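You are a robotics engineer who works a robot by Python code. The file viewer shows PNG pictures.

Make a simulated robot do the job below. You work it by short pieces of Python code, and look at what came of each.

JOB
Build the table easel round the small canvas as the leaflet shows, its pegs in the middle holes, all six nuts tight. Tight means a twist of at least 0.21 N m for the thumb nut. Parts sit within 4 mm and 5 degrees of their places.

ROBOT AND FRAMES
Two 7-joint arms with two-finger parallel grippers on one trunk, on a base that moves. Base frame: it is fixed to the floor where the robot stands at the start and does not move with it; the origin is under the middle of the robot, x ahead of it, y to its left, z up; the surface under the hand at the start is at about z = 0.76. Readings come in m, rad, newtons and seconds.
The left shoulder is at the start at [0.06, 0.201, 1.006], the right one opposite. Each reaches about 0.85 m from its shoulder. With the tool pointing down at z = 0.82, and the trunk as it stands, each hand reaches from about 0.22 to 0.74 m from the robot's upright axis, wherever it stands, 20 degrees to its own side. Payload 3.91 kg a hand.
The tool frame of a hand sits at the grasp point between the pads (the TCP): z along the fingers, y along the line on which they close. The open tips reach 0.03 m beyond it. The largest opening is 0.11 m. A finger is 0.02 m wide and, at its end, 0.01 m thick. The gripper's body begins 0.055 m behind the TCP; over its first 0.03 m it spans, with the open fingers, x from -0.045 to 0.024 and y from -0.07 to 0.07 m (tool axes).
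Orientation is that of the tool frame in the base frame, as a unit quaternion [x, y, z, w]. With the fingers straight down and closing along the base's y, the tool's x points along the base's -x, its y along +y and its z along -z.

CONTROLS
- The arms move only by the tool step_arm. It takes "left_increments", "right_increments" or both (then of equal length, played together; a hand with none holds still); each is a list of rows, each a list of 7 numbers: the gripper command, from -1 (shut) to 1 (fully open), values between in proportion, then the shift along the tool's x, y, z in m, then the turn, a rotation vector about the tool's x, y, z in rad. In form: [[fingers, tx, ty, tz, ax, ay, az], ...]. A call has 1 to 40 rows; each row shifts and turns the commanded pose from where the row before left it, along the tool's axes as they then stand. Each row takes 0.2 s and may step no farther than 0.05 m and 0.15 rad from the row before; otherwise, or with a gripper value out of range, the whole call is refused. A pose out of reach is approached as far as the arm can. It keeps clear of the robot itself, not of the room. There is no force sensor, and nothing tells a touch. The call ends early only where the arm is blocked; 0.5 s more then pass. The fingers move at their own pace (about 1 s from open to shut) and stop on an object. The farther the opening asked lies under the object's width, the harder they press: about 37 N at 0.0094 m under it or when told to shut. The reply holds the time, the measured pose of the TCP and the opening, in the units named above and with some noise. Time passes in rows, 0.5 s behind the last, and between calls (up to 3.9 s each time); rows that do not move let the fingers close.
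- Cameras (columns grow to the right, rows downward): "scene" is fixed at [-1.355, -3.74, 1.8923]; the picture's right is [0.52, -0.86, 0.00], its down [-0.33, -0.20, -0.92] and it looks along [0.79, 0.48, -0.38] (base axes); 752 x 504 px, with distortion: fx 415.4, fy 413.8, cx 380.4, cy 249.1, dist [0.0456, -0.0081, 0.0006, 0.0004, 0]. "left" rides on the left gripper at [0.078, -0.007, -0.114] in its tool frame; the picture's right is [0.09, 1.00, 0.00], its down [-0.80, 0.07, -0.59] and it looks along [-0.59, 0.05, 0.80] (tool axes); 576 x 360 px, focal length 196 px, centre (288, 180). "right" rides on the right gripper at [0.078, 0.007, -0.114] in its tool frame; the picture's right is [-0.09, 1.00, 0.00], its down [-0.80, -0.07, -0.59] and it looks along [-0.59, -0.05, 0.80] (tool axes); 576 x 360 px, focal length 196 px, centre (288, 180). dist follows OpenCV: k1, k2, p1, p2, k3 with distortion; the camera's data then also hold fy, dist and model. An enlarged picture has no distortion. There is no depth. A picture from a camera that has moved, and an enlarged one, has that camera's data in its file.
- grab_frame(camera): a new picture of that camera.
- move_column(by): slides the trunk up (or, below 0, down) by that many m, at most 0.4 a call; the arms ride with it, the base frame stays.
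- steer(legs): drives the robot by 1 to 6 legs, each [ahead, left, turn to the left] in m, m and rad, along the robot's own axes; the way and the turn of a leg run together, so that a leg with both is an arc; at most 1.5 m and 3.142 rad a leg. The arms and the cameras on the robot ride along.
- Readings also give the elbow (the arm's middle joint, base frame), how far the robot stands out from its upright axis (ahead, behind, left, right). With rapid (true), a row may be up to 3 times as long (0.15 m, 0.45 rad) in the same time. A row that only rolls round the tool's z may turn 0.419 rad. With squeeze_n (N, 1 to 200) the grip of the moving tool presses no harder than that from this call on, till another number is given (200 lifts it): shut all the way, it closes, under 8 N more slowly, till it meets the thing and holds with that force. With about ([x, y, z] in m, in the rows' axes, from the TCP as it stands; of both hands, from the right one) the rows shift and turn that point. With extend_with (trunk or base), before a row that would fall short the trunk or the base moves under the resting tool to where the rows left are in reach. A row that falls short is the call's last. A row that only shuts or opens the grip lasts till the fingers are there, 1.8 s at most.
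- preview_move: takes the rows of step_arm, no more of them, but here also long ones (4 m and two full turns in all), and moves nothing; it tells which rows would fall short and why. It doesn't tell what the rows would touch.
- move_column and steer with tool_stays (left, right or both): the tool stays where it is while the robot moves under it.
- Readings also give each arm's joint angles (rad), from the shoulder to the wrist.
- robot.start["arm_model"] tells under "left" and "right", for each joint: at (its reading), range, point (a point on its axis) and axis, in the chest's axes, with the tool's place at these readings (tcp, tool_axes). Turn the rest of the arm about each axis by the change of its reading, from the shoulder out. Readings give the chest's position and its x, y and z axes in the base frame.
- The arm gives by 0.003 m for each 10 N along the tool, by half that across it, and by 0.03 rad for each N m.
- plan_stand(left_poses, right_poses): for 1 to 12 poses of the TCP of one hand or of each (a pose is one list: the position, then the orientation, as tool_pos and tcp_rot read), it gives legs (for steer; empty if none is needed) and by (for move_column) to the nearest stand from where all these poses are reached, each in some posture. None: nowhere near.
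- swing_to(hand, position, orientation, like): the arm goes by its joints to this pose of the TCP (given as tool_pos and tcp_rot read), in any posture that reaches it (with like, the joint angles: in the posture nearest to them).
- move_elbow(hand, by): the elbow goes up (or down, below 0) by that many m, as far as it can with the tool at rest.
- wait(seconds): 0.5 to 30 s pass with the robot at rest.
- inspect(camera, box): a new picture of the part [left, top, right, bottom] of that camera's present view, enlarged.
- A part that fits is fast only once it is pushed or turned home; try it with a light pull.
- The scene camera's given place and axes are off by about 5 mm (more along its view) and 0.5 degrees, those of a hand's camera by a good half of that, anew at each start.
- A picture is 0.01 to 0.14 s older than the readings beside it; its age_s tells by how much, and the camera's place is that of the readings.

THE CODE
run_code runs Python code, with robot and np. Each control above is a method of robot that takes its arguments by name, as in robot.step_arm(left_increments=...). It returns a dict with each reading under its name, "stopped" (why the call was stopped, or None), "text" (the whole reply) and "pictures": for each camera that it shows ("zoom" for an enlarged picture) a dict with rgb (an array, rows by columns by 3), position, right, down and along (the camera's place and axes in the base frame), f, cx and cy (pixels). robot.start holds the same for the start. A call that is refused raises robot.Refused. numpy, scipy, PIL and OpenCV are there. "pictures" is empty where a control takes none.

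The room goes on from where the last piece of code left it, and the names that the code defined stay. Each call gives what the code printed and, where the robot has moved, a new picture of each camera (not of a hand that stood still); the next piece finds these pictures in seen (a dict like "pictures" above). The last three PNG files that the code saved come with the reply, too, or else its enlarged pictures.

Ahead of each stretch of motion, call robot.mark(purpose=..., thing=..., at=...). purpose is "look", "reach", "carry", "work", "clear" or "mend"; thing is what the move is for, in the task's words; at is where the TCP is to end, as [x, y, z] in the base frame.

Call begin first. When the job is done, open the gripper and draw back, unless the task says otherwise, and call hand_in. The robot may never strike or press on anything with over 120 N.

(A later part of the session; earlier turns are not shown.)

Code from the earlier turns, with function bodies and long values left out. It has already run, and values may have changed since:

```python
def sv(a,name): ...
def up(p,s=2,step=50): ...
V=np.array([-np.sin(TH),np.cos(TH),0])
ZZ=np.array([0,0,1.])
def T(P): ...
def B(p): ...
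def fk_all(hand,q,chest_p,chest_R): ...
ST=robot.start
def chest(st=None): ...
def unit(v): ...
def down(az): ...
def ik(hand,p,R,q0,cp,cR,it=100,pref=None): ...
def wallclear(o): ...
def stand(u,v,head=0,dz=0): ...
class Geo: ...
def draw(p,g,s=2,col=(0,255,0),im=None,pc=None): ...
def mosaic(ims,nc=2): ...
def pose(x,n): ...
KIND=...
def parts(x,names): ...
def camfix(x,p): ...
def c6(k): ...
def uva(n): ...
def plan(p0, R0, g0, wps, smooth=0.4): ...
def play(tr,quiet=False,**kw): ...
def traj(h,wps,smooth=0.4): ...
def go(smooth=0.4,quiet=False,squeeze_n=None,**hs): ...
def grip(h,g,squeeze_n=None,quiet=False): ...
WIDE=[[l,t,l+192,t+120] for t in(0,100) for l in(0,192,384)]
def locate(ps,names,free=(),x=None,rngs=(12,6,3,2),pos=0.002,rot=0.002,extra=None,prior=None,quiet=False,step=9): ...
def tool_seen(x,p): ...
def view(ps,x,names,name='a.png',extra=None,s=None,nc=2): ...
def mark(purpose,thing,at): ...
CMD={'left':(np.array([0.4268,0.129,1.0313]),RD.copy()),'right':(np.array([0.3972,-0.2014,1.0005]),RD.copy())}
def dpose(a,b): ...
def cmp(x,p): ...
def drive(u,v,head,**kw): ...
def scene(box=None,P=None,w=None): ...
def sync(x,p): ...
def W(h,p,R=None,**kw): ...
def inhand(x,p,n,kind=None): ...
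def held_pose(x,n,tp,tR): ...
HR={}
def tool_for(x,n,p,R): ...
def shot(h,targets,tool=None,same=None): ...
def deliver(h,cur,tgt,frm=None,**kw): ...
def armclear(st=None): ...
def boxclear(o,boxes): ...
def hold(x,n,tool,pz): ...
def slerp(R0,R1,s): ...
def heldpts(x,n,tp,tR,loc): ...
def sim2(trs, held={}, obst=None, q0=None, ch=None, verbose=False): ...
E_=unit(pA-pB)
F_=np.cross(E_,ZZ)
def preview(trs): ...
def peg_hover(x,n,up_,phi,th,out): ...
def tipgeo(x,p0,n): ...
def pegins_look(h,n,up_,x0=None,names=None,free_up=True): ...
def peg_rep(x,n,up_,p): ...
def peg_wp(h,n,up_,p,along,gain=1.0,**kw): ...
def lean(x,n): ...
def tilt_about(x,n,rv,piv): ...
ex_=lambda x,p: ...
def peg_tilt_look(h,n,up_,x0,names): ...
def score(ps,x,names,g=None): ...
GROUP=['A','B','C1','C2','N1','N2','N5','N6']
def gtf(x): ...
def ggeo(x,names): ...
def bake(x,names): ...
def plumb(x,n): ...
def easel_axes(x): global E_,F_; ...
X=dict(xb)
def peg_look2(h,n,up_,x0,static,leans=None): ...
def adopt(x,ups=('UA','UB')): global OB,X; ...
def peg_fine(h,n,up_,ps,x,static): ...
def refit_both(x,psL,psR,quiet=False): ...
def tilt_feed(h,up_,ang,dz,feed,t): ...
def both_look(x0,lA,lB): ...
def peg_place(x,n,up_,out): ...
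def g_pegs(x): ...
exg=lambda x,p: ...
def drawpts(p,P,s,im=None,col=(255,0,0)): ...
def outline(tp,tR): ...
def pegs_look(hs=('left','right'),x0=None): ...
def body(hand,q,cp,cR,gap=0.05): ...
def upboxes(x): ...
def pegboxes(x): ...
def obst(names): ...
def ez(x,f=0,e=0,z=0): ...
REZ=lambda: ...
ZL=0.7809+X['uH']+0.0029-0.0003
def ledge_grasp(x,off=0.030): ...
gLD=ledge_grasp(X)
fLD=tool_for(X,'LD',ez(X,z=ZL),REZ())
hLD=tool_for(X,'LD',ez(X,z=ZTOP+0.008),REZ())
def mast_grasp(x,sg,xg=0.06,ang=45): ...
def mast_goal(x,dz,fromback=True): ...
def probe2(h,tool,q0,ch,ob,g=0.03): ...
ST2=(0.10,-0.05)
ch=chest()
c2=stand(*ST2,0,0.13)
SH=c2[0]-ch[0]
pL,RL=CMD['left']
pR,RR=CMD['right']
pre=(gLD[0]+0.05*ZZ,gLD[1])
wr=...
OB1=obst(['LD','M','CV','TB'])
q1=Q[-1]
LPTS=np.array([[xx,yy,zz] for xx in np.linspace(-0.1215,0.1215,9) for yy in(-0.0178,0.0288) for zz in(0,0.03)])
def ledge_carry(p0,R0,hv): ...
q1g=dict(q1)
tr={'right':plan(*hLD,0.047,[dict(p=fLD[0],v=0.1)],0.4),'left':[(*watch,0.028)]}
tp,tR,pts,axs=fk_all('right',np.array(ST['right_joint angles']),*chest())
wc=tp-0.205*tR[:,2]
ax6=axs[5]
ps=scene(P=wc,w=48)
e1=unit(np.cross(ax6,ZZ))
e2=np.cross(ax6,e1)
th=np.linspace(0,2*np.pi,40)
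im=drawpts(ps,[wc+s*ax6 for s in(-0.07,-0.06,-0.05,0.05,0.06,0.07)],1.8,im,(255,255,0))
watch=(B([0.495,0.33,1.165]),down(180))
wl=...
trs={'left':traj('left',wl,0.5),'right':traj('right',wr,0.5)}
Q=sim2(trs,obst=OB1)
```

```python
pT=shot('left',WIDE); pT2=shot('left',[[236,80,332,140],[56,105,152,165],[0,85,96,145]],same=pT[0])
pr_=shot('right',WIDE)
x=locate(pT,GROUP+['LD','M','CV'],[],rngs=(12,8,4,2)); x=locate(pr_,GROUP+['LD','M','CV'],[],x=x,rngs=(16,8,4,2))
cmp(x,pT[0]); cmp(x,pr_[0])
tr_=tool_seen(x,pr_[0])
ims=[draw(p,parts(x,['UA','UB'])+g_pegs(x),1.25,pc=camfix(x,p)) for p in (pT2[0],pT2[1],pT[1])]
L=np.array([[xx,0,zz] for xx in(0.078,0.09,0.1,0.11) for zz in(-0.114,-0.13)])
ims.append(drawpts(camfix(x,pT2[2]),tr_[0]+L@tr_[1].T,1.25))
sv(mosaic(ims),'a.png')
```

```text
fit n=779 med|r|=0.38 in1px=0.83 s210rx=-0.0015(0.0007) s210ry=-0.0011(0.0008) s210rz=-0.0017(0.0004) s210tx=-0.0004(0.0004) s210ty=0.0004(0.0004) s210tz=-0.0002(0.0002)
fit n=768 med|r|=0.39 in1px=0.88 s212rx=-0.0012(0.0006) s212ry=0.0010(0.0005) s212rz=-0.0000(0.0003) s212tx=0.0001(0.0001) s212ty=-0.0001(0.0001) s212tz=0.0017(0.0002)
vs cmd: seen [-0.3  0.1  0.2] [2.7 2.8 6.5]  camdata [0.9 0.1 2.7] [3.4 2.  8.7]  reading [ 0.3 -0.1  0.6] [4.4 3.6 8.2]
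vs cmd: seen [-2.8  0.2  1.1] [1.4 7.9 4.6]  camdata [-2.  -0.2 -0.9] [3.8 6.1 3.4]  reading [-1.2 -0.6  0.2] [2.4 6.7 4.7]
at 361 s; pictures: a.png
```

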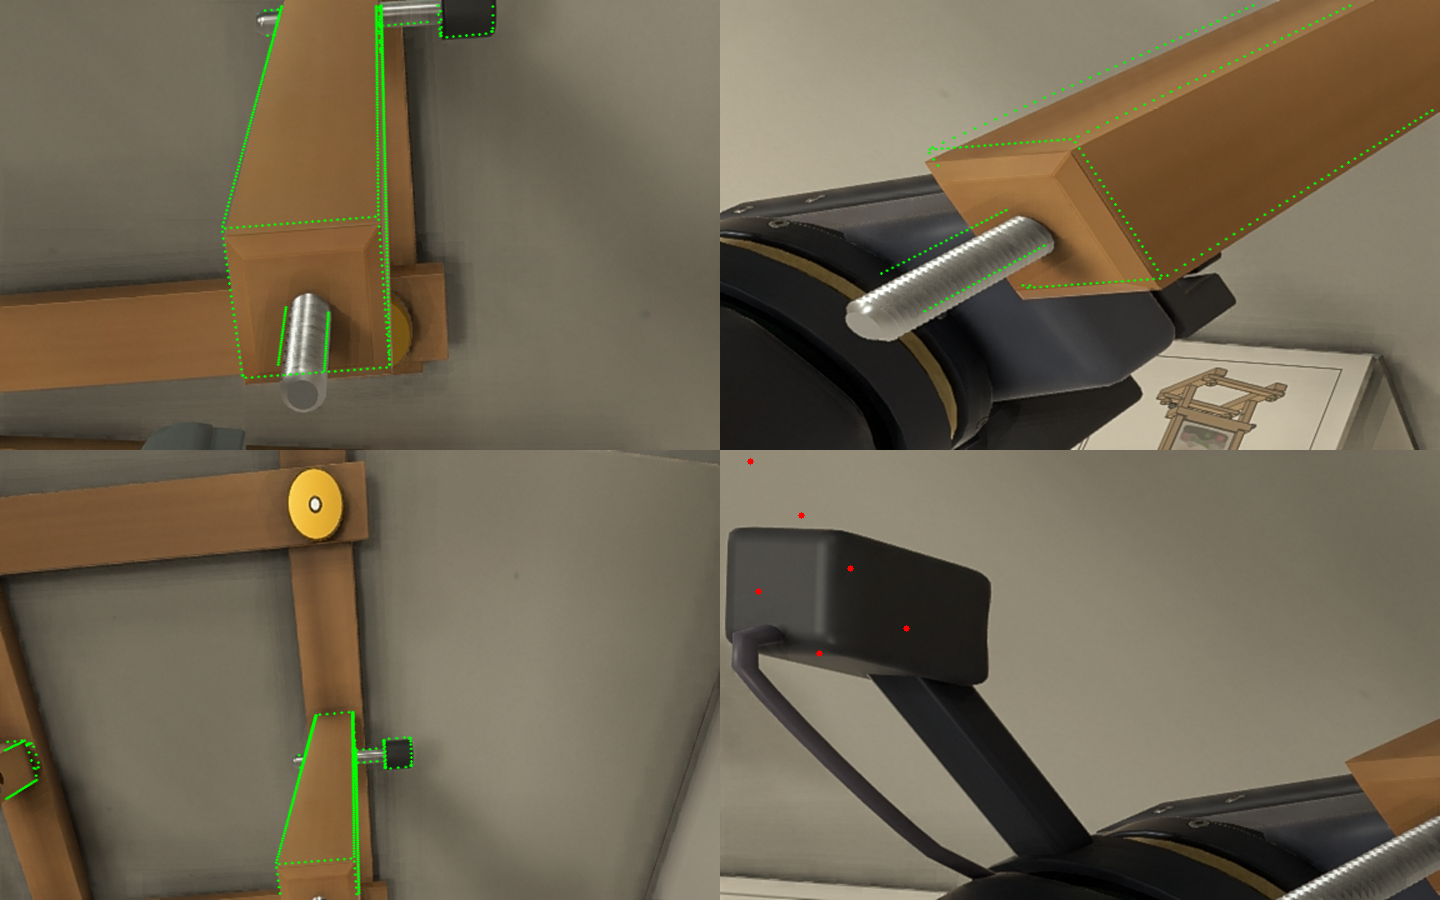

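```python
def g_upr(d):
    w=d['uW']/2; t=d['uT']/2; L=d['uL']; w2=w-d['uI']; L2=L+d['uC']
    g=Geo().add_box((0,L),(-w,w),(-w,w)).add_box((-d['uTL'],0),(-t,t),(-t,t),skip=('x+',))
    g.add_box((L,L2),(-w2,w2),(-w2,w2),False)
    c=[np.array([L2,a*w2,b*w2]) for a,b in((1,1),(1,-1),(-1,-1),(-1,1))]
    for i in range(4): g.seg.append((c[i],c[(i+1)%4]))
    g.cylinder([L2+.002,0,0],[L+d['uS']-0.002,0,0],d['ur']).circle([L+d['uS'],0,0],[1,0,0],d['ur2'],12)
    g.add_box((L2,L+d['uS']-0.0005),(-.002,.002),(-.002,.002),False)
    for k in(-1,0,1):
        for sg in(1,-1): g.circle([d['uH']+k*d['uD'],sg*w,0],[0,1,0],d['uh']/2,10)
    return g
KIND['UA']=KIND['UB']=g_upr
x.update(uI=0.0025,uC=0.0035,uS=0.030,ur=0.0029,ur2=0.0019); X.update({k:x[k] for k in('uI','uC','uS','ur','ur2')})
pri={n+k:(0.0007 if k in'uv' else 0.004) for n in('UA','UB') for k in 'uvarp'}; pri.update(uL=0.002,uI=0.0005,uC=0.001,uS=0.003,P1o=0.002,P2o=0.002)
x=locate(pT+pT2[:2]+pr_,GROUP+['LD','M','CV','UA','UB'],list(pri),x=x,prior=pri,extra=lambda x,p:g_pegs(x),rngs=(14,8,5,3,2))
view([pT2[0],pT2[1]],x,['UA','UB'],'a.png'); print(lean(x,'UA'),lean(x,'UB'))
print(np.linalg.norm((pose(x,'UA')[0]+pose(x,'UA')[1][:,0]*0.29)-(pose(x,'UB')[0]+pose(x,'UB')[1][:,0]*0.29)))
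```

```text
fit n=3026 med|r|=0.31 in1px=0.88 s210rx=-0.0019(0.0005) s210ry=-0.0023(0.0006) s210rz=-0.0025(0.0003) s210tx=-0.0008(0.0003) s210ty=0.0007(0.0003) s210tz=-0.0007(0.0002) s212rx=-0.0021(0.0005) s212ry=0.0010(0.0005) s212rz=-0.0002(0.0003) s212tx=0.0002(0.0001) s212ty=0.0000(0.0001) s212tz=0.0019(0.0002) UAu=0.4553(0.0002) UAv=0.2032(0.0001) UAa=0.1657(0.0013) UAr=-0.0024(0.0008) UAp=-1.5691(0.0008) UBu=0.4889(0.0001) UBv=0.0078(0.0001) UBa=0.1647(0.0013) UBr=0.0008(0.0011) UBp=-1.5678(0.0007) uL=0.2903(0.0002) uI=0.0024(0.0000) uC=0.0022(0.0001) uS=0.0287(0.0001) P1o=0.0154(0.0001) P2o=0.0141(0.0005)
lean fwd 1.7 left 1.5 mrad, foot off [-0.2  0.2  0. ] lean fwd 3.0 left -0.5 mrad, foot off [0.1 0.2 0. ]
0.19888076264205812
at 361 s; pictures: a.png
```

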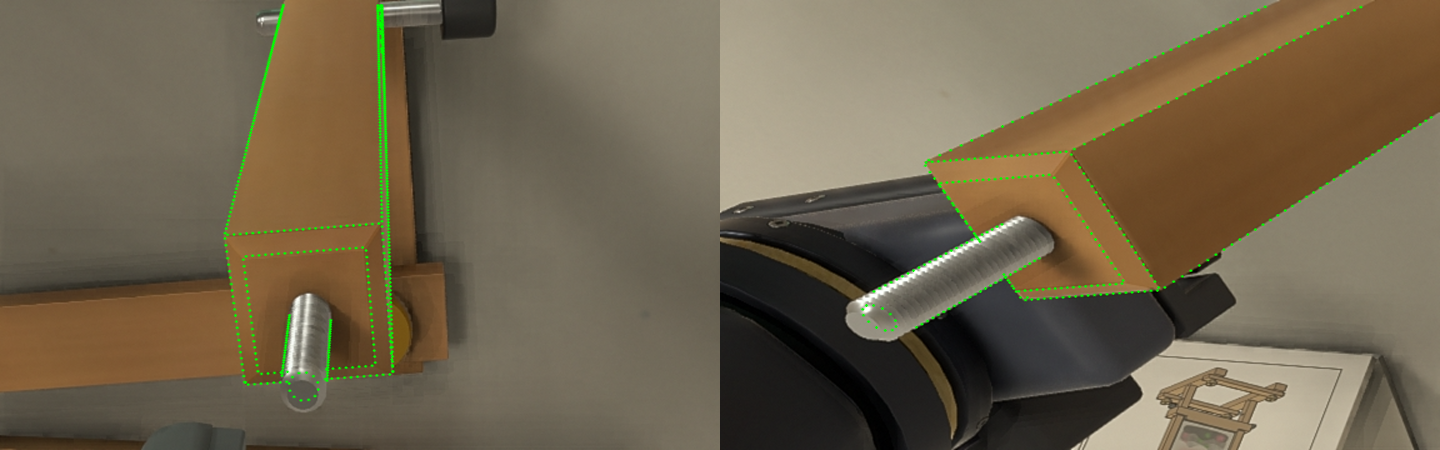

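```python
x['uS']=0.0302; X=x; easel_axes(X); ZTOP=0.7809+X['uL']+X['uS']
def upboxes(x):
    o=[]
    for n in('UA','UB'):
        p,R=pose(x,n); o+=[(p+R[:,0]*0.146,R,np.array([0.146,0.011,0.011])),(p+R[:,0]*0.306,R,np.array([0.0145,0.003,0.003]))]
    return o
sync(x,pT[0]); sync(x,pr_[0])
mark('reach','ledge',gLD[0])
drive(*ST2,0)
print(armclear())
pr_=shot('right',WIDE)
x=locate(pr_,GROUP+['LD','M','CV','UA','UB'],uva('LD'),rngs=(25,16,8,4,2),pos=0.004,prior={'LDu':.001,'LDv':.001,'LDa':.004}); cmp(x,pr_[0])
view([pr_[1],pr_[2],pr_[4],pr_[5]],x,GROUP+['LD','M','CV','UA','UB'],'a.png')
```

```text
base [ 0.0934 -0.048   0.    ] head -0.18 chest z 1.1356 None
left t=363.0 T [0.4945 0.331  1.166 ] err mm [-0.1  2.3  0.3] rot mrad [2.8 3.7 6. ] gap 0.0281 q [ 0.83  0.14  0.66  1.62 -0.44  1.36 -0.09]
right t=363.0 T [ 0.6232 -0.0522  0.8508] err mm [-1.6  1.5  0.5] rot mrad [-1.   2.5  4.6] gap 0.0661 q [-0.47  1.24 -0.23  1.33 -0.15  0.73  0.26]
((np.float64(0.03937939838909619), 'wrist/left'), (0.26999362664893606, 'upper-upper'))
fit n=986 med|r|=0.36 in1px=0.89 s213rx=-0.0026(0.0005) s213ry=0.0016(0.0006) s213rz=0.0012(0.0003) s213tx=0.0001(0.0001) s213ty=0.0024(0.0001) s213tz=-0.0015(0.0001) LDu=0.5969(0.0001) LDv=-0.0629(0.0001) LDa=0.2352(0.0005)
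vs cmd: seen [-2.5  2.4 -0.4] [-3.3  4.5  5.8]  camdata [-0.7  1.4 -0.6] [-1.8  1.2  4.5]  reading [-1.6  1.5  0.5] [-1.   2.5  4.6]
at 363 s; pictures: scene, right, left, a.png
```

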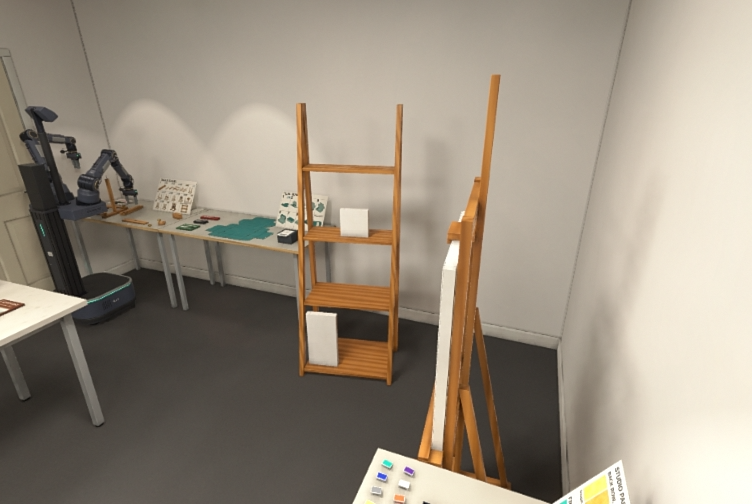

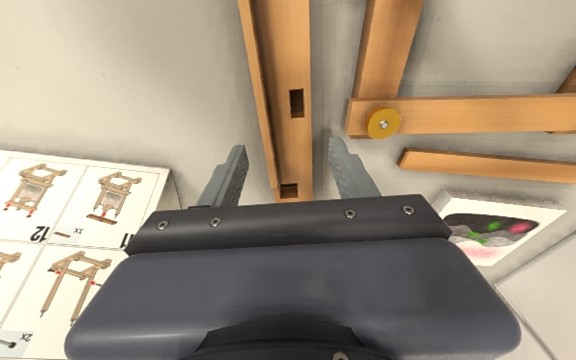

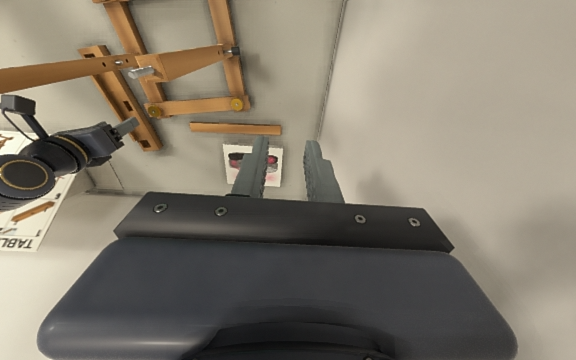

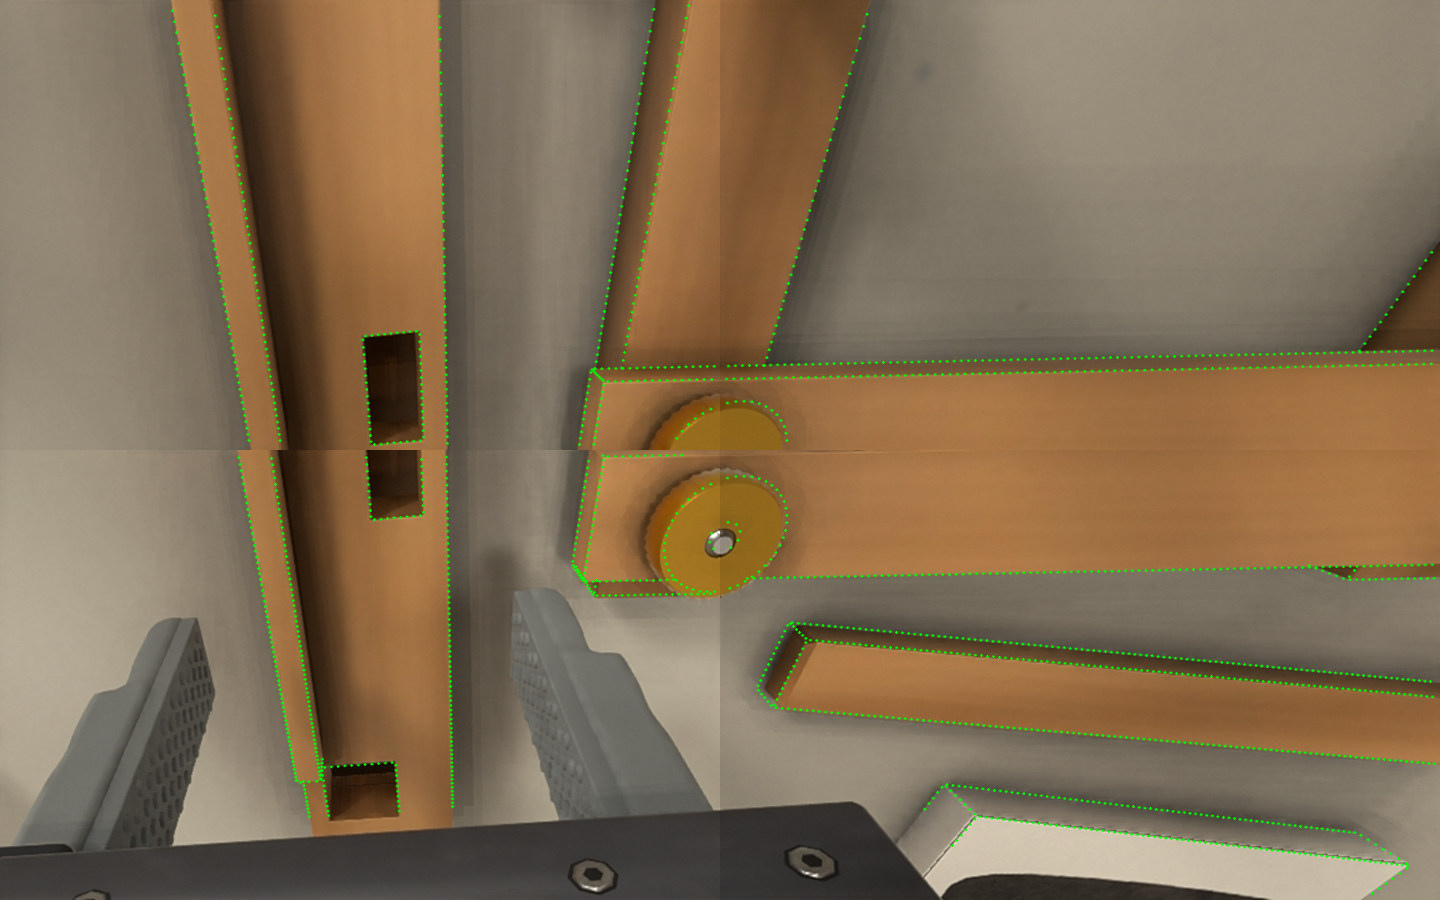

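```python
x=locate(pr_,GROUP+['LD','M','CV','UA','UB'],['N6u','N6v'],x=x,rngs=(10,6,3,2),quiet=True)
X=x; sync(x,pr_[0]); gLD=ledge_grasp(X)
OB1=obst(['M','CV','TB'])
trs={'right':traj('right',[W('right',gLD[0]+0.025*ZZ,gLD[1],g=0.06,v=0.08),W('right',*gLD,v=0.06)])}
Q=sim2(trs,obst=OB1)
p_=shot('right',[[264,80,328,120]],same=pr_[0])[0]
pl,Rl=pose(X,'LD'); im=up(p_,2)
for dz,col in((0.0235,(0,255,0)),(0.012,(255,0,0)),(0.006,(0,200,255)),(0.0,(255,255,0))):
    g=Geo().rect((-X['mhL']/2,X['mhL']/2),(X['mO']-X['mhW']/2,X['mO']+X['mhW']/2),dz).at(pl,Rl)
    im=draw(p_,g,2,col,im,pc=camfix(X,p_))
b_=np.clip(up(p_,2).astype(float)*2.5,0,255).astype(np.uint8)
sv(np.hstack([im[:,300:850],b_[:,300:850]]),'a.png')
```

```text
rows 6 ik 0.0002 max dq 0.03 | right wall 0.228 wrist/back@5; right leaflet 0.106 fing@5; right z 0.097 box@5; right obst 0.013 fing/15@5; left wall 0.040 wrist/left@0; left leaflet 0.592 hous@0; left z 0.317 upper@0; left obst 0.107 fing/1@0; arms 0.267 upper-upper@5
  q end {'right': array([-0.43,  1.36, -0.23,  1.26, -0.15,  0.66,  0.26]), 'left': array([ 0.83,  0.15,  0.66,  1.63, -0.45,  1.36, -0.09])}
at 363 s; pictures: a.png
```

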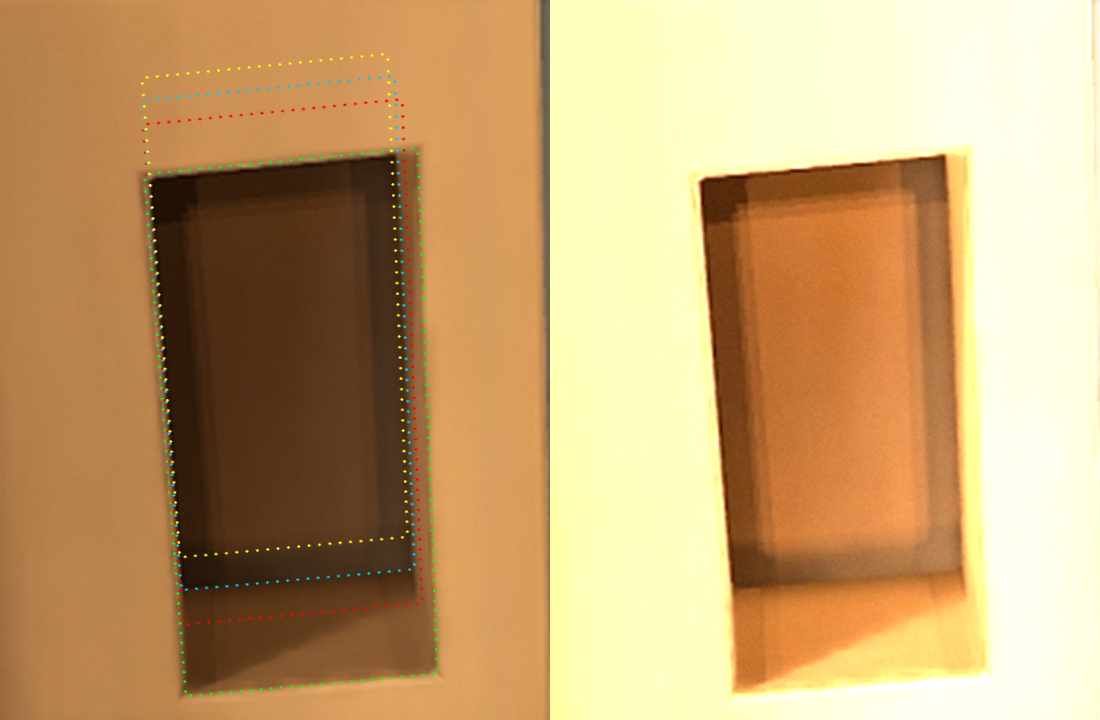

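```python
play(trs); grip('right',0.0)
pr_=shot('right',WIDE)
x=locate(pr_,GROUP+['LD','M','CV','UA','UB'],uva('LD'),rngs=(16,8,4,2),prior={'LDu':.001,'LDv':.002,'LDa':.01}); cmp(x,pr_[0])
hold(x,'LD',tool_seen(x,pr_[0]),pose(x,'LD')); X=x; sync(x,pr_[0]); print([round(X[k],4) for k in c6('LDh')],HR['LD'].round(4))
view([pr_[1],pr_[4]],x,GROUP+['LD','M','CV','UA','UB'],'a.png')
def top_frame(x):
    a,b=[pose(x,n)[0]+pose(x,n)[1][:,0]*0.29 for n in('UA','UB')]; e=unit((a-b)*[1,1,0]); return (a+b)/2*[1,1,0],np.stack([-e,np.cross(e,ZZ),ZZ],1)
def ledge_goal(x,z): c,R=top_frame(x); return c+z*ZZ,R
hLD=tool_for(X,'LD',*ledge_goal(X,ZTOP+0.007))
def ledge_carry(p0,R0,hv):
    return [dict(p=p0+0.03*ZZ-0.003*V,v=0.1),dict(p=B([0.635,-0.12,0.98]),R=slerp(R0,hv[1],0.10)),dict(p=B([0.61,-0.125,1.17]),R=slerp(R0,hv[1],0.42)),
            W('right',hv[0]+0.035*ZZ+0.03*F_-0.05*E_,slerp(R0,hv[1],0.92)),W('right',hv[0]+0.015*ZZ,hv[1],v=0.1),W('right',*hv,v=0.06)]
trs={'right':traj('right',ledge_carry(*CMD['right'],hLD),0.6)}
Q=sim2(trs,{'right':('LD',LPTS,0.0)},obst=upboxes(X)); preview(trs)
LP2=np.array([[xx,yy,zz] for xx in np.linspace(-0.1215,0.1215,41) for yy in(-0.0178,0.005,0.0288) for zz in(0,0.03)])
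print(' '.join('%.3f'%boxclear({'h':(heldpts(X,'LD',p,R,LP2),0.)},upboxes(X)+pegboxes(X))[0] for p,R,g in trs['right']))
```

```text
right t=365.1 T [ 0.6247 -0.0518  0.7993] err mm [-2.5  1.2 -0.1] rot mrad [-1.5  3.4  3.6] gap 0.06 q [-0.44  1.35 -0.24  1.27 -0.16  0.66  0.27]
right t=366.4 T [ 0.6259 -0.0512  0.801 ] err mm [-1.3  1.8  1.6] rot mrad [-3.5  3.4  3.6] gap 0.0466 q [-0.44  1.36 -0.24  1.26 -0.16  0.66  0.27]
fit n=900 med|r|=0.42 in1px=0.88 s215rx=-0.0036(0.0006) s215ry=0.0013(0.0007) s215rz=0.0012(0.0004) s215tx=-0.0005(0.0001) s215ty=0.0004(0.0001) s215tz=0.0009(0.0001) LDu=0.5970(0.0001) LDv=-0.0624(0.0001) LDa=0.2346(0.0008)
vs cmd: seen [-3.   2.6  0.4] [-6.8  5.3  4.8]  camdata [-2.  -0.1  0.2] [-5.1  3.6  3.6]  reading [-1.3  1.8  1.6] [-3.5  3.4  3.6]
[0, 0, 0, np.float64(0.0292), np.float64(-0.0053), np.float64(0.0398)] [[-1.      0.0004  0.0007]
 [ 0.0004  1.     -0.0032]
 [-0.0007 -0.0032 -1.    ]]
rows 24 ik 0.0002 max dq 0.18 | right held-own 0.067 held-box@15; right held z 0.003 @0; right wall 0.184 held/back@5; right leaflet 0.082 held@6; right z 0.100 box@0; right obst 0.017 held/1@23; left wall 0.040 wrist/left@0; left leaflet 0.592 hous@0; left z 0.318 upper@0; left obst 0.107 fing/1@0; arms 0.071 fing-held@22
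  q end {'right': array([-1.19,  0.82, -0.57,  1.34,  0.15,  1.31,  2.07]), 'left': array([ 0.83,  0.14,  0.66,  1.63, -0.44,  1.36, -0.09])}
every row is in reach
0.056 0.056 0.042 0.040 0.050 0.067 0.093 0.087 0.074 0.060 0.047 0.035 0.029 0.033 0.035 0.039 0.042 0.041 0.036 0.029 0.022 0.015 0.009 0.008
at 366 s; pictures: scene, right, a.png
```

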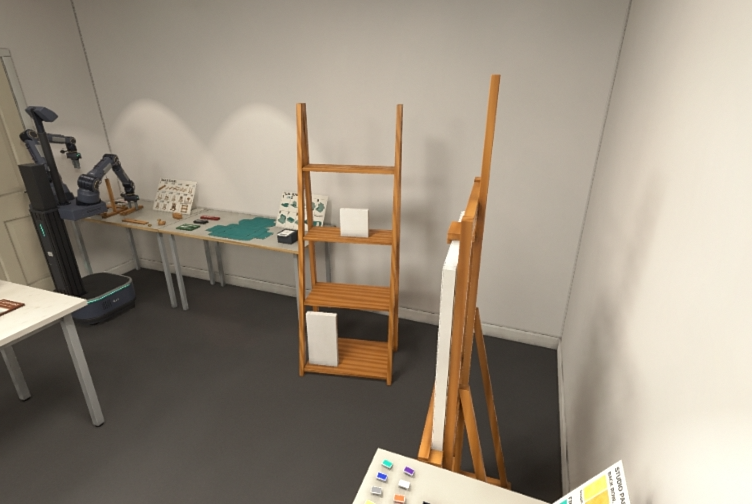

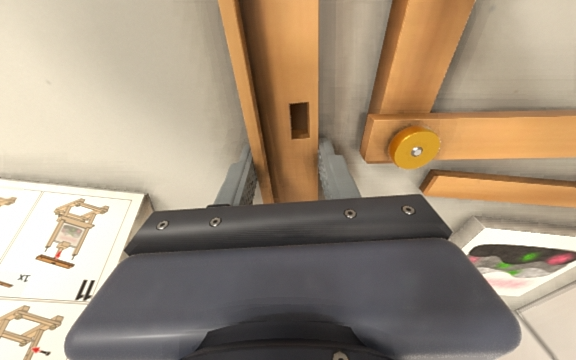

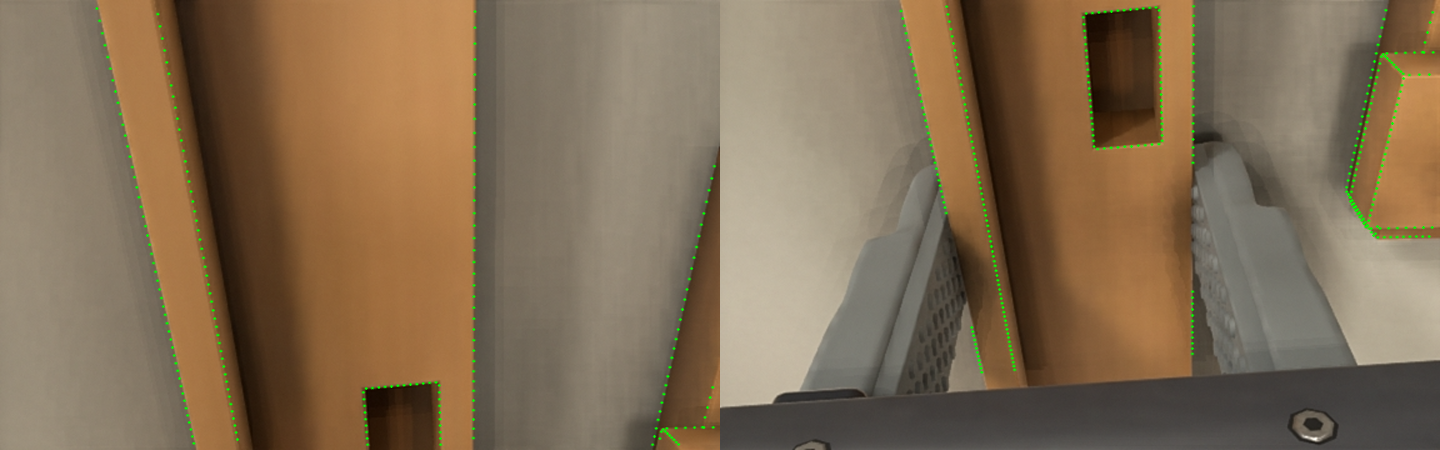

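```python
mark('carry','ledge',hLD[0])
tr=trs['right']; play({'right':tr[:7]})
pr_=shot('right',[WIDE[1],WIDE[4]])
sc=score(pr_,X,None,inhand(X,pr_[0],'LD')); print('in-hand score',sc)
if sc>0.6:
    play({'right':tr[7:]})
    pr_=shot('right',WIDE); pl_=shot('left',WIDE)
    exd=lambda x,p:inhand(x,pr_[0],'LD')
    view([pl_[0],pl_[1],pr_[1],pr_[4]],X,GROUP+['M','CV','UA','UB'],'a.png',extra=exd)
else: view(pr_,X,[],'a.png',extra=lambda x,p:inhand(x,p,'LD'))
```

```text
right t=368.3 T [ 0.632  -0.1094  0.9752] err mm [-0.6  3.6  1. ] rot mrad [-4.7  3.   4.6] gap 0.0466 q [-0.48  0.94 -0.29  1.4  -0.13  0.93  0.32]
in-hand score 0.6475770925110133
right t=372.1 T [0.485  0.0766 1.1476] err mm [-1.1  1.2 -0.2] rot mrad [-1.3  2.   6.8] gap 0.0466 q [-1.18  0.82 -0.54  1.33  0.14  1.32  2.08]
at 372 s; pictures: scene, right, a.png
```

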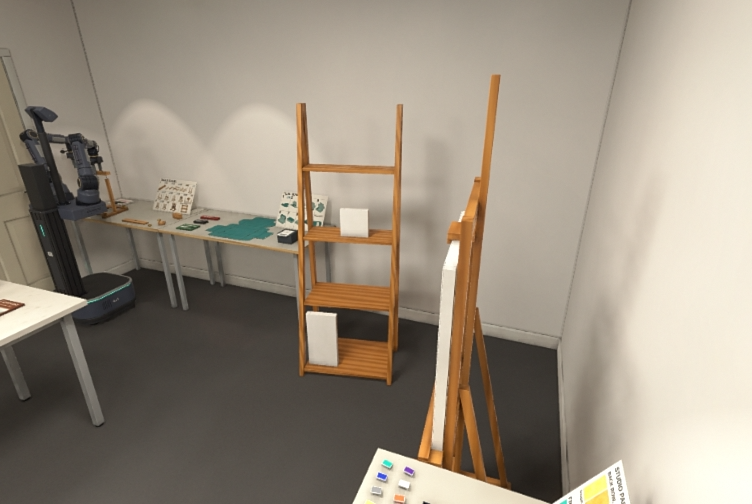

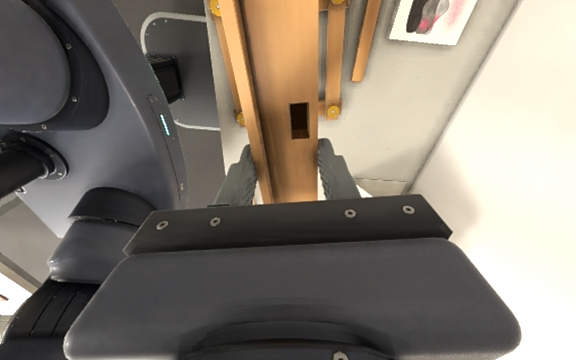

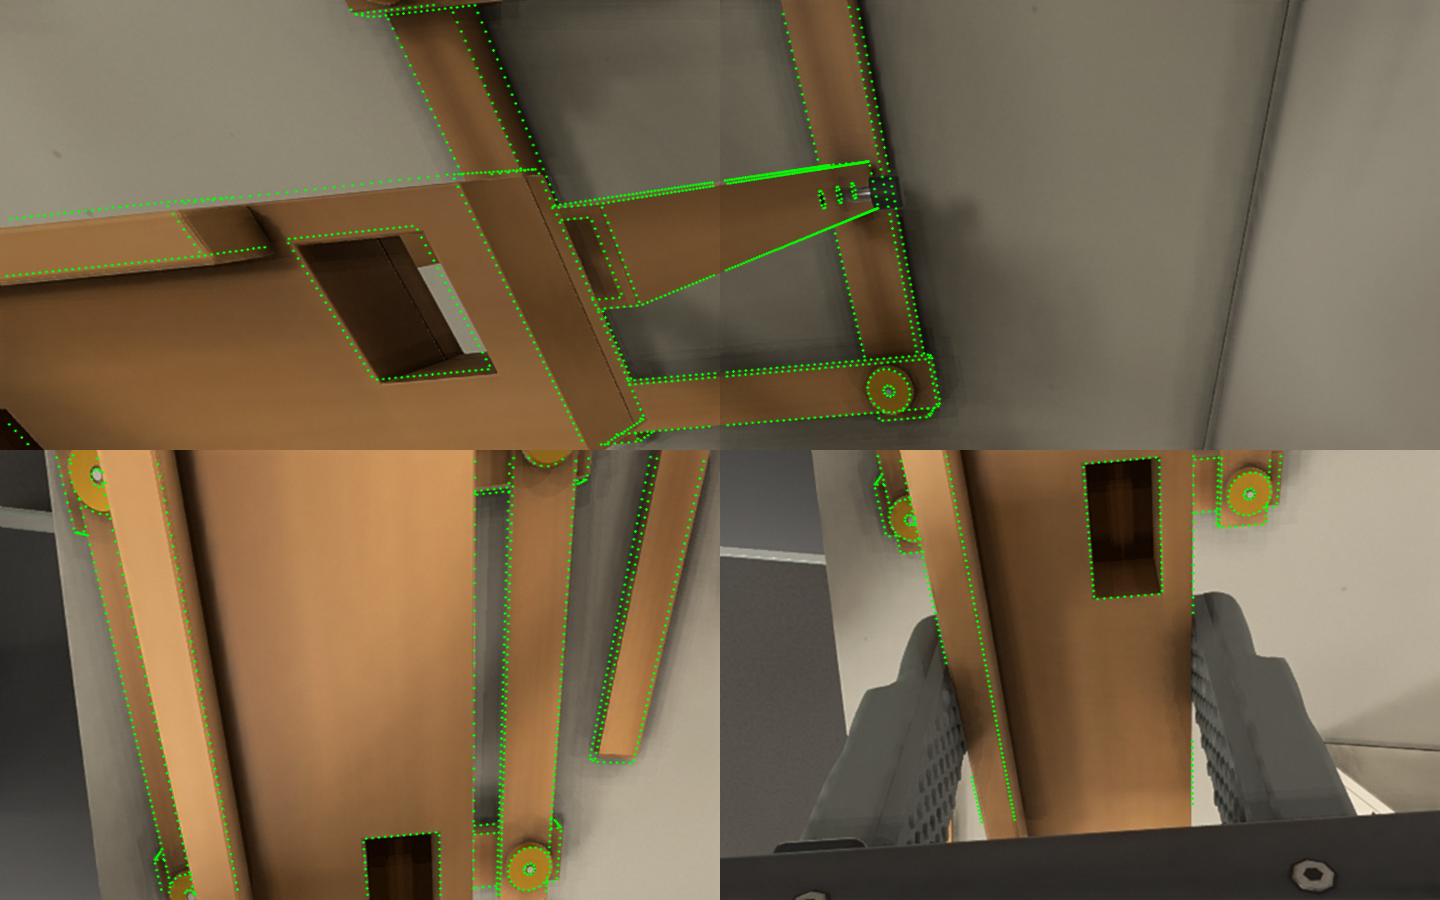

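```python
def ledge_look(x0,zooms=([60,40,156,100],[100,30,196,90]),shots=None,rngs=(14,8,5,3,2),free_up=False):
    pr_,pl_=shots or (shot('right',WIDE),shot('left',WIDE))
    pl2=shot('left',list(zooms),same=pl_[0]) if zooms else []
    exd=lambda x,p:inhand(x,pr_[0],'LD')
    pri={k:(0.004 if 'hr' in k else 0.0004) for k in c6('LDh')}
    pri.update({'UAr':0.02 if free_up else 0.002,'UAp':0.02 if free_up else 0.002})
    x=locate(pr_+pl_+pl2,GROUP+['M','CV','UA','UB'],list(pri),x=x0,extra=exd,prior=pri,rngs=rngs,quiet=True)
    view(pl2[:2] or pl_[:2],x,GROUP+['UA','UB'],'a.png',extra=exd); cmp(x,pr_[0]); cmp(x,pl_[0])
    hp,hR=held_pose(x,'LD',*tool_seen(x,pr_[0]))
    for n,sg in(('UA',-1),('UB',1)):
        c=hp+sg*x['S']*hR[:,0]; p,R=pose(x,n); d=c-(p+R[:,0]*(c[2]-p[2])); print(n,'hole off fwd %.1f left %.1f, bottom z %.4f'%(d@F_*1e3,d@E_*1e3,c[2]),lean(x,n))
    print('vs goal',dpose((hp,hR),ledge_goal(x,hp[2])),[round(x[k],4) for k in c6('LDh')])
    return pr_,pl_,x
pr_,pl_,x=ledge_look(X,shots=(pr_,pl_))
```

```text
vs cmd: seen [-2.5  2.5 -2. ] [-3.9  4.7  5.6]  camdata [-1.2  2.1  0. ] [-3.2  3.8  6.6]  reading [-1.1  1.2 -0.2] [-1.3  2.   6.8]
vs cmd: seen [-0.7  0.1 -1.6] [3.7 1.3 7.7]  camdata [2.8 1.4 1.2] [ 4.2 -0.2  8.8]  reading [-0.1  0.8  0.5] [4.6 1.5 6. ]
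UA hole off fwd 0.5 left 0.5, bottom z 1.1070 lean fwd 1.7 left 0.5 mrad, foot off [-0.2  0.2  0. ]
UB hole off fwd 0.1 left -0.1, bottom z 1.1050 lean fwd 3.0 left -0.5 mrad, foot off [0.1 0.2 0. ]
vs goal (array([0.3, 0.3, 0. ]), array([ 8.7,  8.5, -1.5])) [0.008, 0.0073, 0.0023, 0.0293, -0.0055, 0.0399]
at 372 s; pictures: a.png
```

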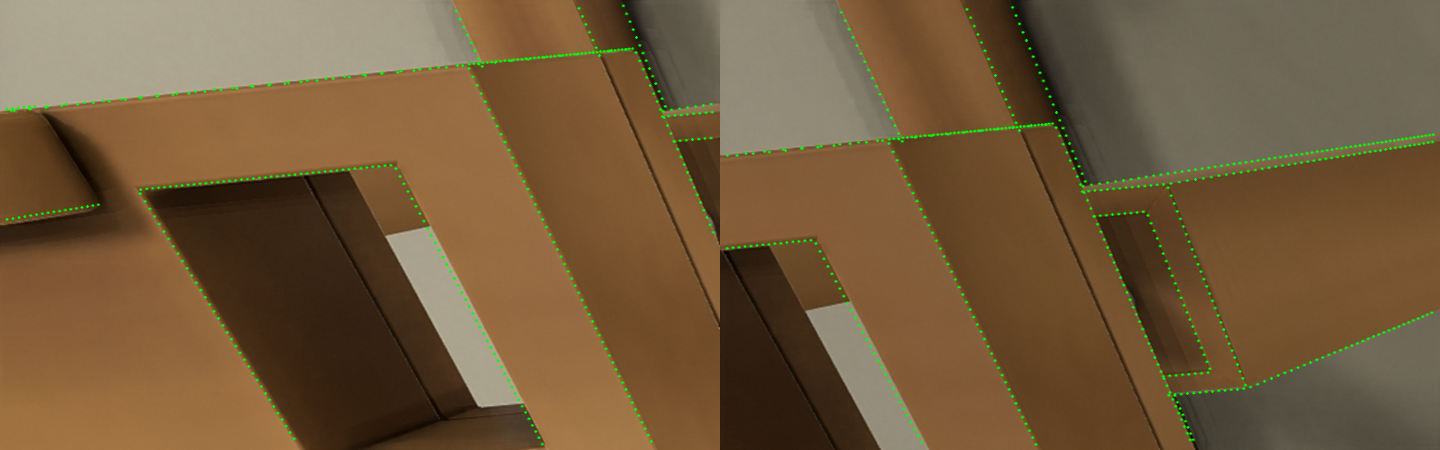

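```python
X=x; sync(x,pr_[0]); sync(x,pl_[0])
cur=held_pose(X,'LD',*tool_seen(X,pr_[0]))
def ledge_wp(z,**kw):
    g=ledge_goal(X,z); return deliver('right',cur,(g[0],slerp(cur[1],g[1],0.7)),**kw)
w=[ledge_wp(1.082,v=0.05),ledge_wp(1.058,v=0.025)]
mark('carry','ledge',ledge_wp(ZL)['p'])
go(right=w)
pr_,pl_,x=ledge_look(X,zooms=([80,40,176,100],[120,30,216,90]),free_up=True)
```

```text
right t=374.6 T [0.484  0.0774 1.1003] err mm [-1.6  2.   0.3] rot mrad [-2.4  3.8  7.3] gap 0.0466 q [-1.18  0.87 -0.56  1.42  0.17  1.19  2.06]
vs cmd: seen [-1.9  2.2 -1.3] [-3.9  4.7  4.7]  camdata [-1.3  0.9 -0.3] [-2.3  2.1  3.6]  reading [-1.6  2.   0.3] [-2.4  3.8  7.3]
vs cmd: seen [-0.7 -0.3 -1.9] [4.5 1.4 8.2]  camdata [2.8 1.3 1.2] [ 4.3 -0.2  8.9]  reading [-0.2  0.8  0.5] [4.6 1.5 6. ]
UA hole off fwd 0.2 left 0.4, bottom z 1.0591 lean fwd 2.9 left -0.9 mrad, foot off [-0.2  0.2  0. ]
UB hole off fwd 0.3 left -0.7, bottom z 1.0582 lean fwd 3.0 left -0.5 mrad, foot off [0.1 0.2 0. ]
vs goal (array([ 0.3, -0.1,  0. ]), array([3.3, 5.8, 0.4])) [0.0111, 0.0084, 0.0023, 0.0293, -0.0056, 0.0399]
at 375 s; pictures: scene, right, a.png
```

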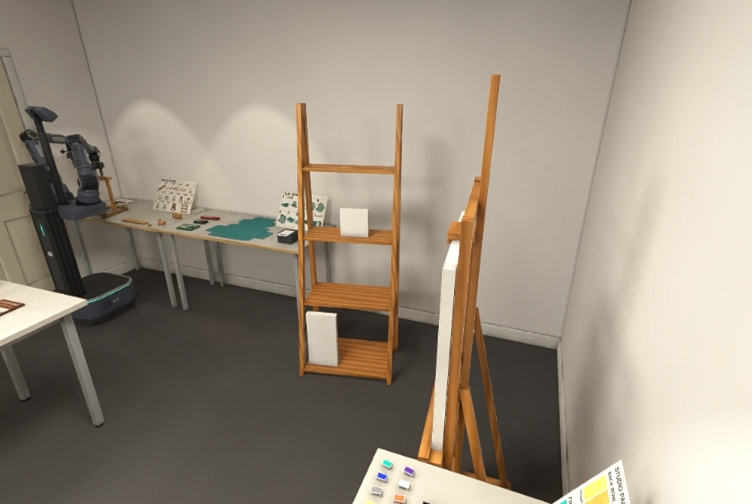

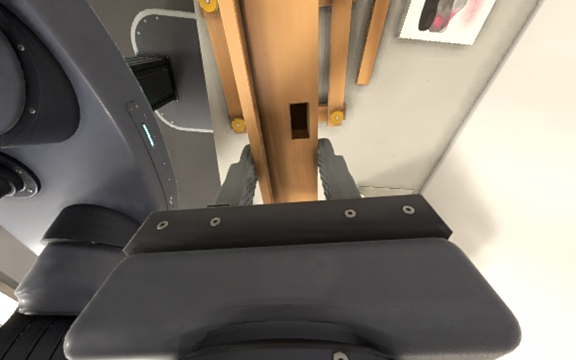

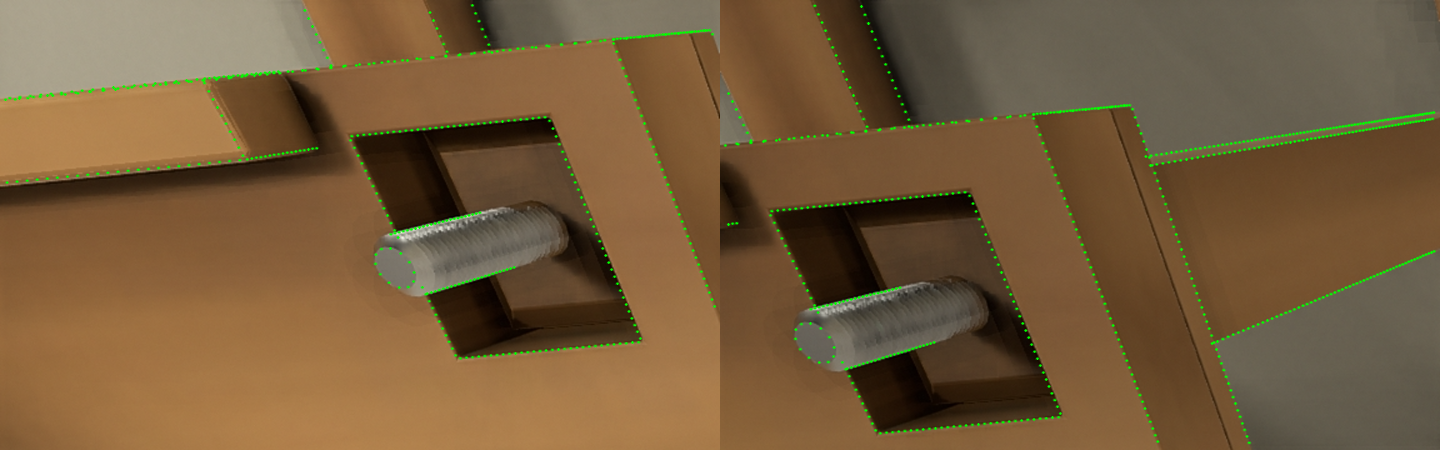

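```python
X=x; sync(x,pr_[0]); cur=held_pose(X,'LD',*tool_seen(X,pr_[0]))
def ledge_wp(z,**kw):
    c=(ez(X,z=z)*(1.07-z)+ledge_goal(X,z)[0]*(z-0.78))/0.29
    return dict(p=CMD['right'][0]+c-cur[0],**kw)
go(right=[ledge_wp(0.915,v=0.08)])
pr_,pl_,x=ledge_look(X,zooms=([90,30,186,90],[130,20,226,80]),free_up=True)
sv(mosaic([up(pl_[0],1.25),up(scene(P=ez(X,z=1.05),w=48),0.96)[:450,:720]]),'b.png')
```

```text
right t=377.2 T [0.4825 0.0769 0.9574] err mm [-2.3  1.4  1. ] rot mrad [-2.4  3.8  7.3] gap 0.0466 q [-1.1   1.09 -0.48  1.56  0.24  0.82  2.01]
vs cmd: seen [-2.1  1.5 -0.1] [-3.1  5.3  5. ]  camdata [-2.6  2.3  0.1] [-3.6  4.5  5.8]  reading [-2.3  1.4  1. ] [-2.4  3.8  7.3]
vs cmd: seen [-0.4 -0.2 -1.1] [4.6 2.8 9. ]  camdata [2.8 1.3 1.2] [ 4.3 -0.2  8.9]  reading [-0.2  0.8  0.5] [4.6 1.5 6. ]
UA hole off fwd -0.6 left -0.2, bottom z 0.9168 lean fwd 3.1 left -1.1 mrad, foot off [-0.2  0.2  0. ]
UB hole off fwd -0.4 left -1.2, bottom z 0.9157 lean fwd 3.0 left -0.5 mrad, foot off [0.1 0.2 0. ]
vs goal (array([-0.9, -0.7,  0. ]), array([ 3.4, 11.7,  1.4])) [0.0165, 0.0086, 0.0019, 0.0292, -0.0057, 0.04]
at 377 s; pictures: scene, right, a.png, b.png
```

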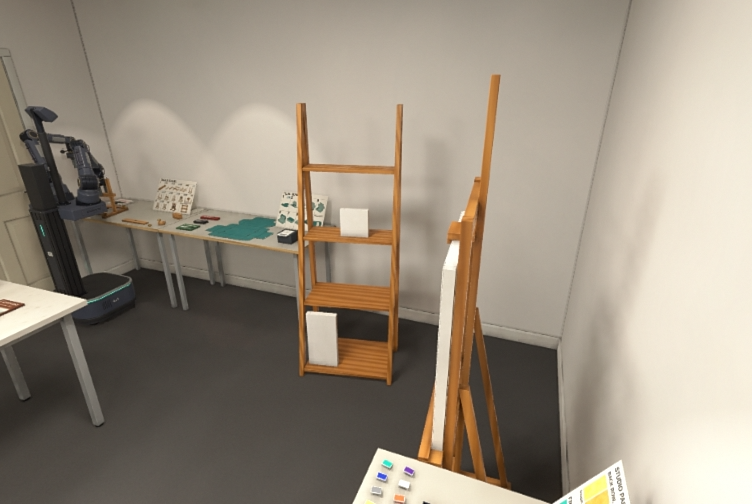

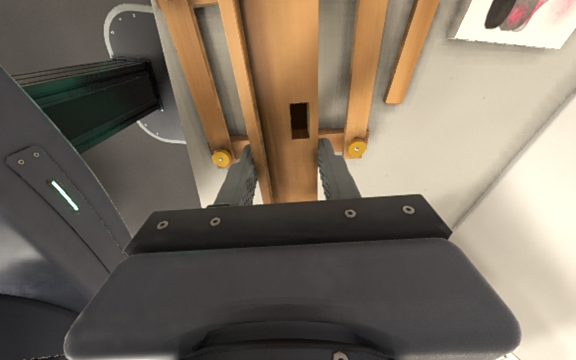

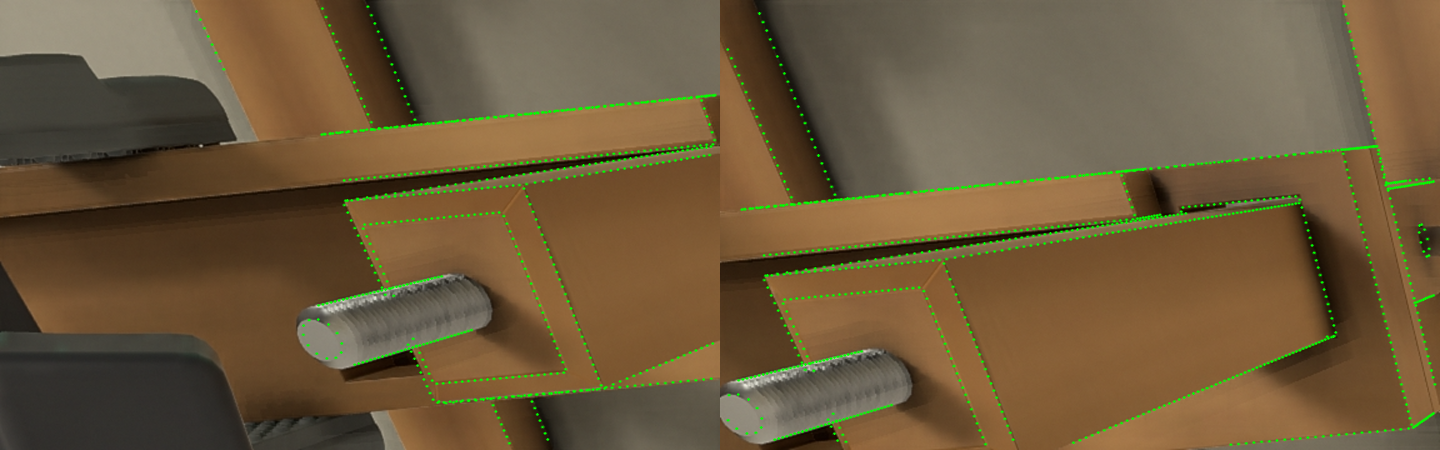

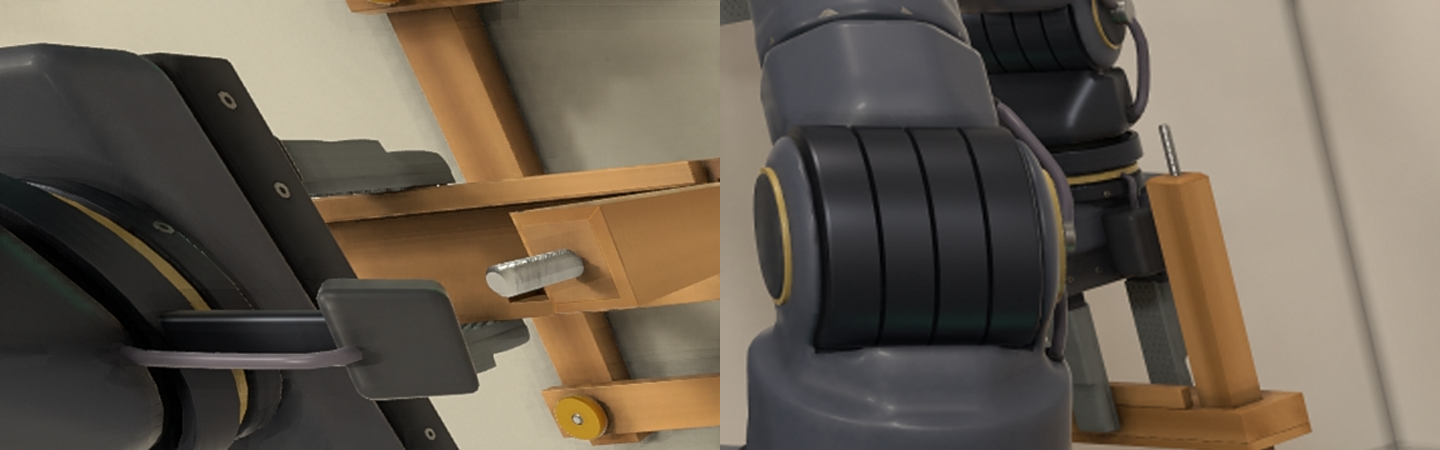

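```python
cur=held_pose(x,'LD',*tool_seen(x,pr_[0])); p0=CMD['right'][0]+0.0005*F_+0.0006*E_; dz=cur[0][2]-ZL
go(right=[dict(p=p0-(dz-0.012)*ZZ,v=0.06),dict(p=p0-(dz+0.0003)*ZZ,v=0.02)])
X['LDhrx']=0.005
pr_,pl_,x=ledge_look(X,zooms=([160,24,256,84],[130,20,226,80]),free_up=True)
sv(mosaic([up(scene(P=ez(X,e=-0.1,z=0.87),w=32),0.96)[:450,:720],up(scene(P=ez(X,e=-0.08,z=1.09),w=32),0.96)[:450,:720]]),'b.png')
```

```text
right t=379.1 T [0.4837 0.0777 0.9027] err mm [-1.5  1.5  1.7] rot mrad [-1.   2.4  7.3] gap 0.0466 q [-1.05  1.2  -0.44  1.56  0.26  0.7   1.99]
vs cmd: seen [-2.6  1.   0.6] [-2.4  5.9  5.3]  camdata [-2.6  1.1  1. ] [-2.   2.7  2.3]  reading [-1.5  1.5  1.7] [-1.   2.4  7.3]
vs cmd: seen [-0.4 -0.3 -1.3] [4.9 2.3 8.6]  camdata [2.8 1.3 1.2] [ 4.3 -0.2  8.9]  reading [-0.1  0.8  0.5] [4.6 1.5 6. ]
UA hole off fwd -0.6 left 0.1, bottom z 0.8624 lean fwd 2.2 left -1.2 mrad, foot off [-0.2  0.2  0. ]
UB hole off fwd -0.1 left -1.0, bottom z 0.8608 lean fwd 3.0 left -0.5 mrad, foot off [0.1 0.2 0. ]
vs goal (array([-0.8, -0.4,  0. ]), array([6.5, 8.2, 1.8])) [0.012, 0.0103, 0.0005, 0.0293, -0.0056, 0.0399]
at 379 s; pictures: scene, right, a.png, b.png
```

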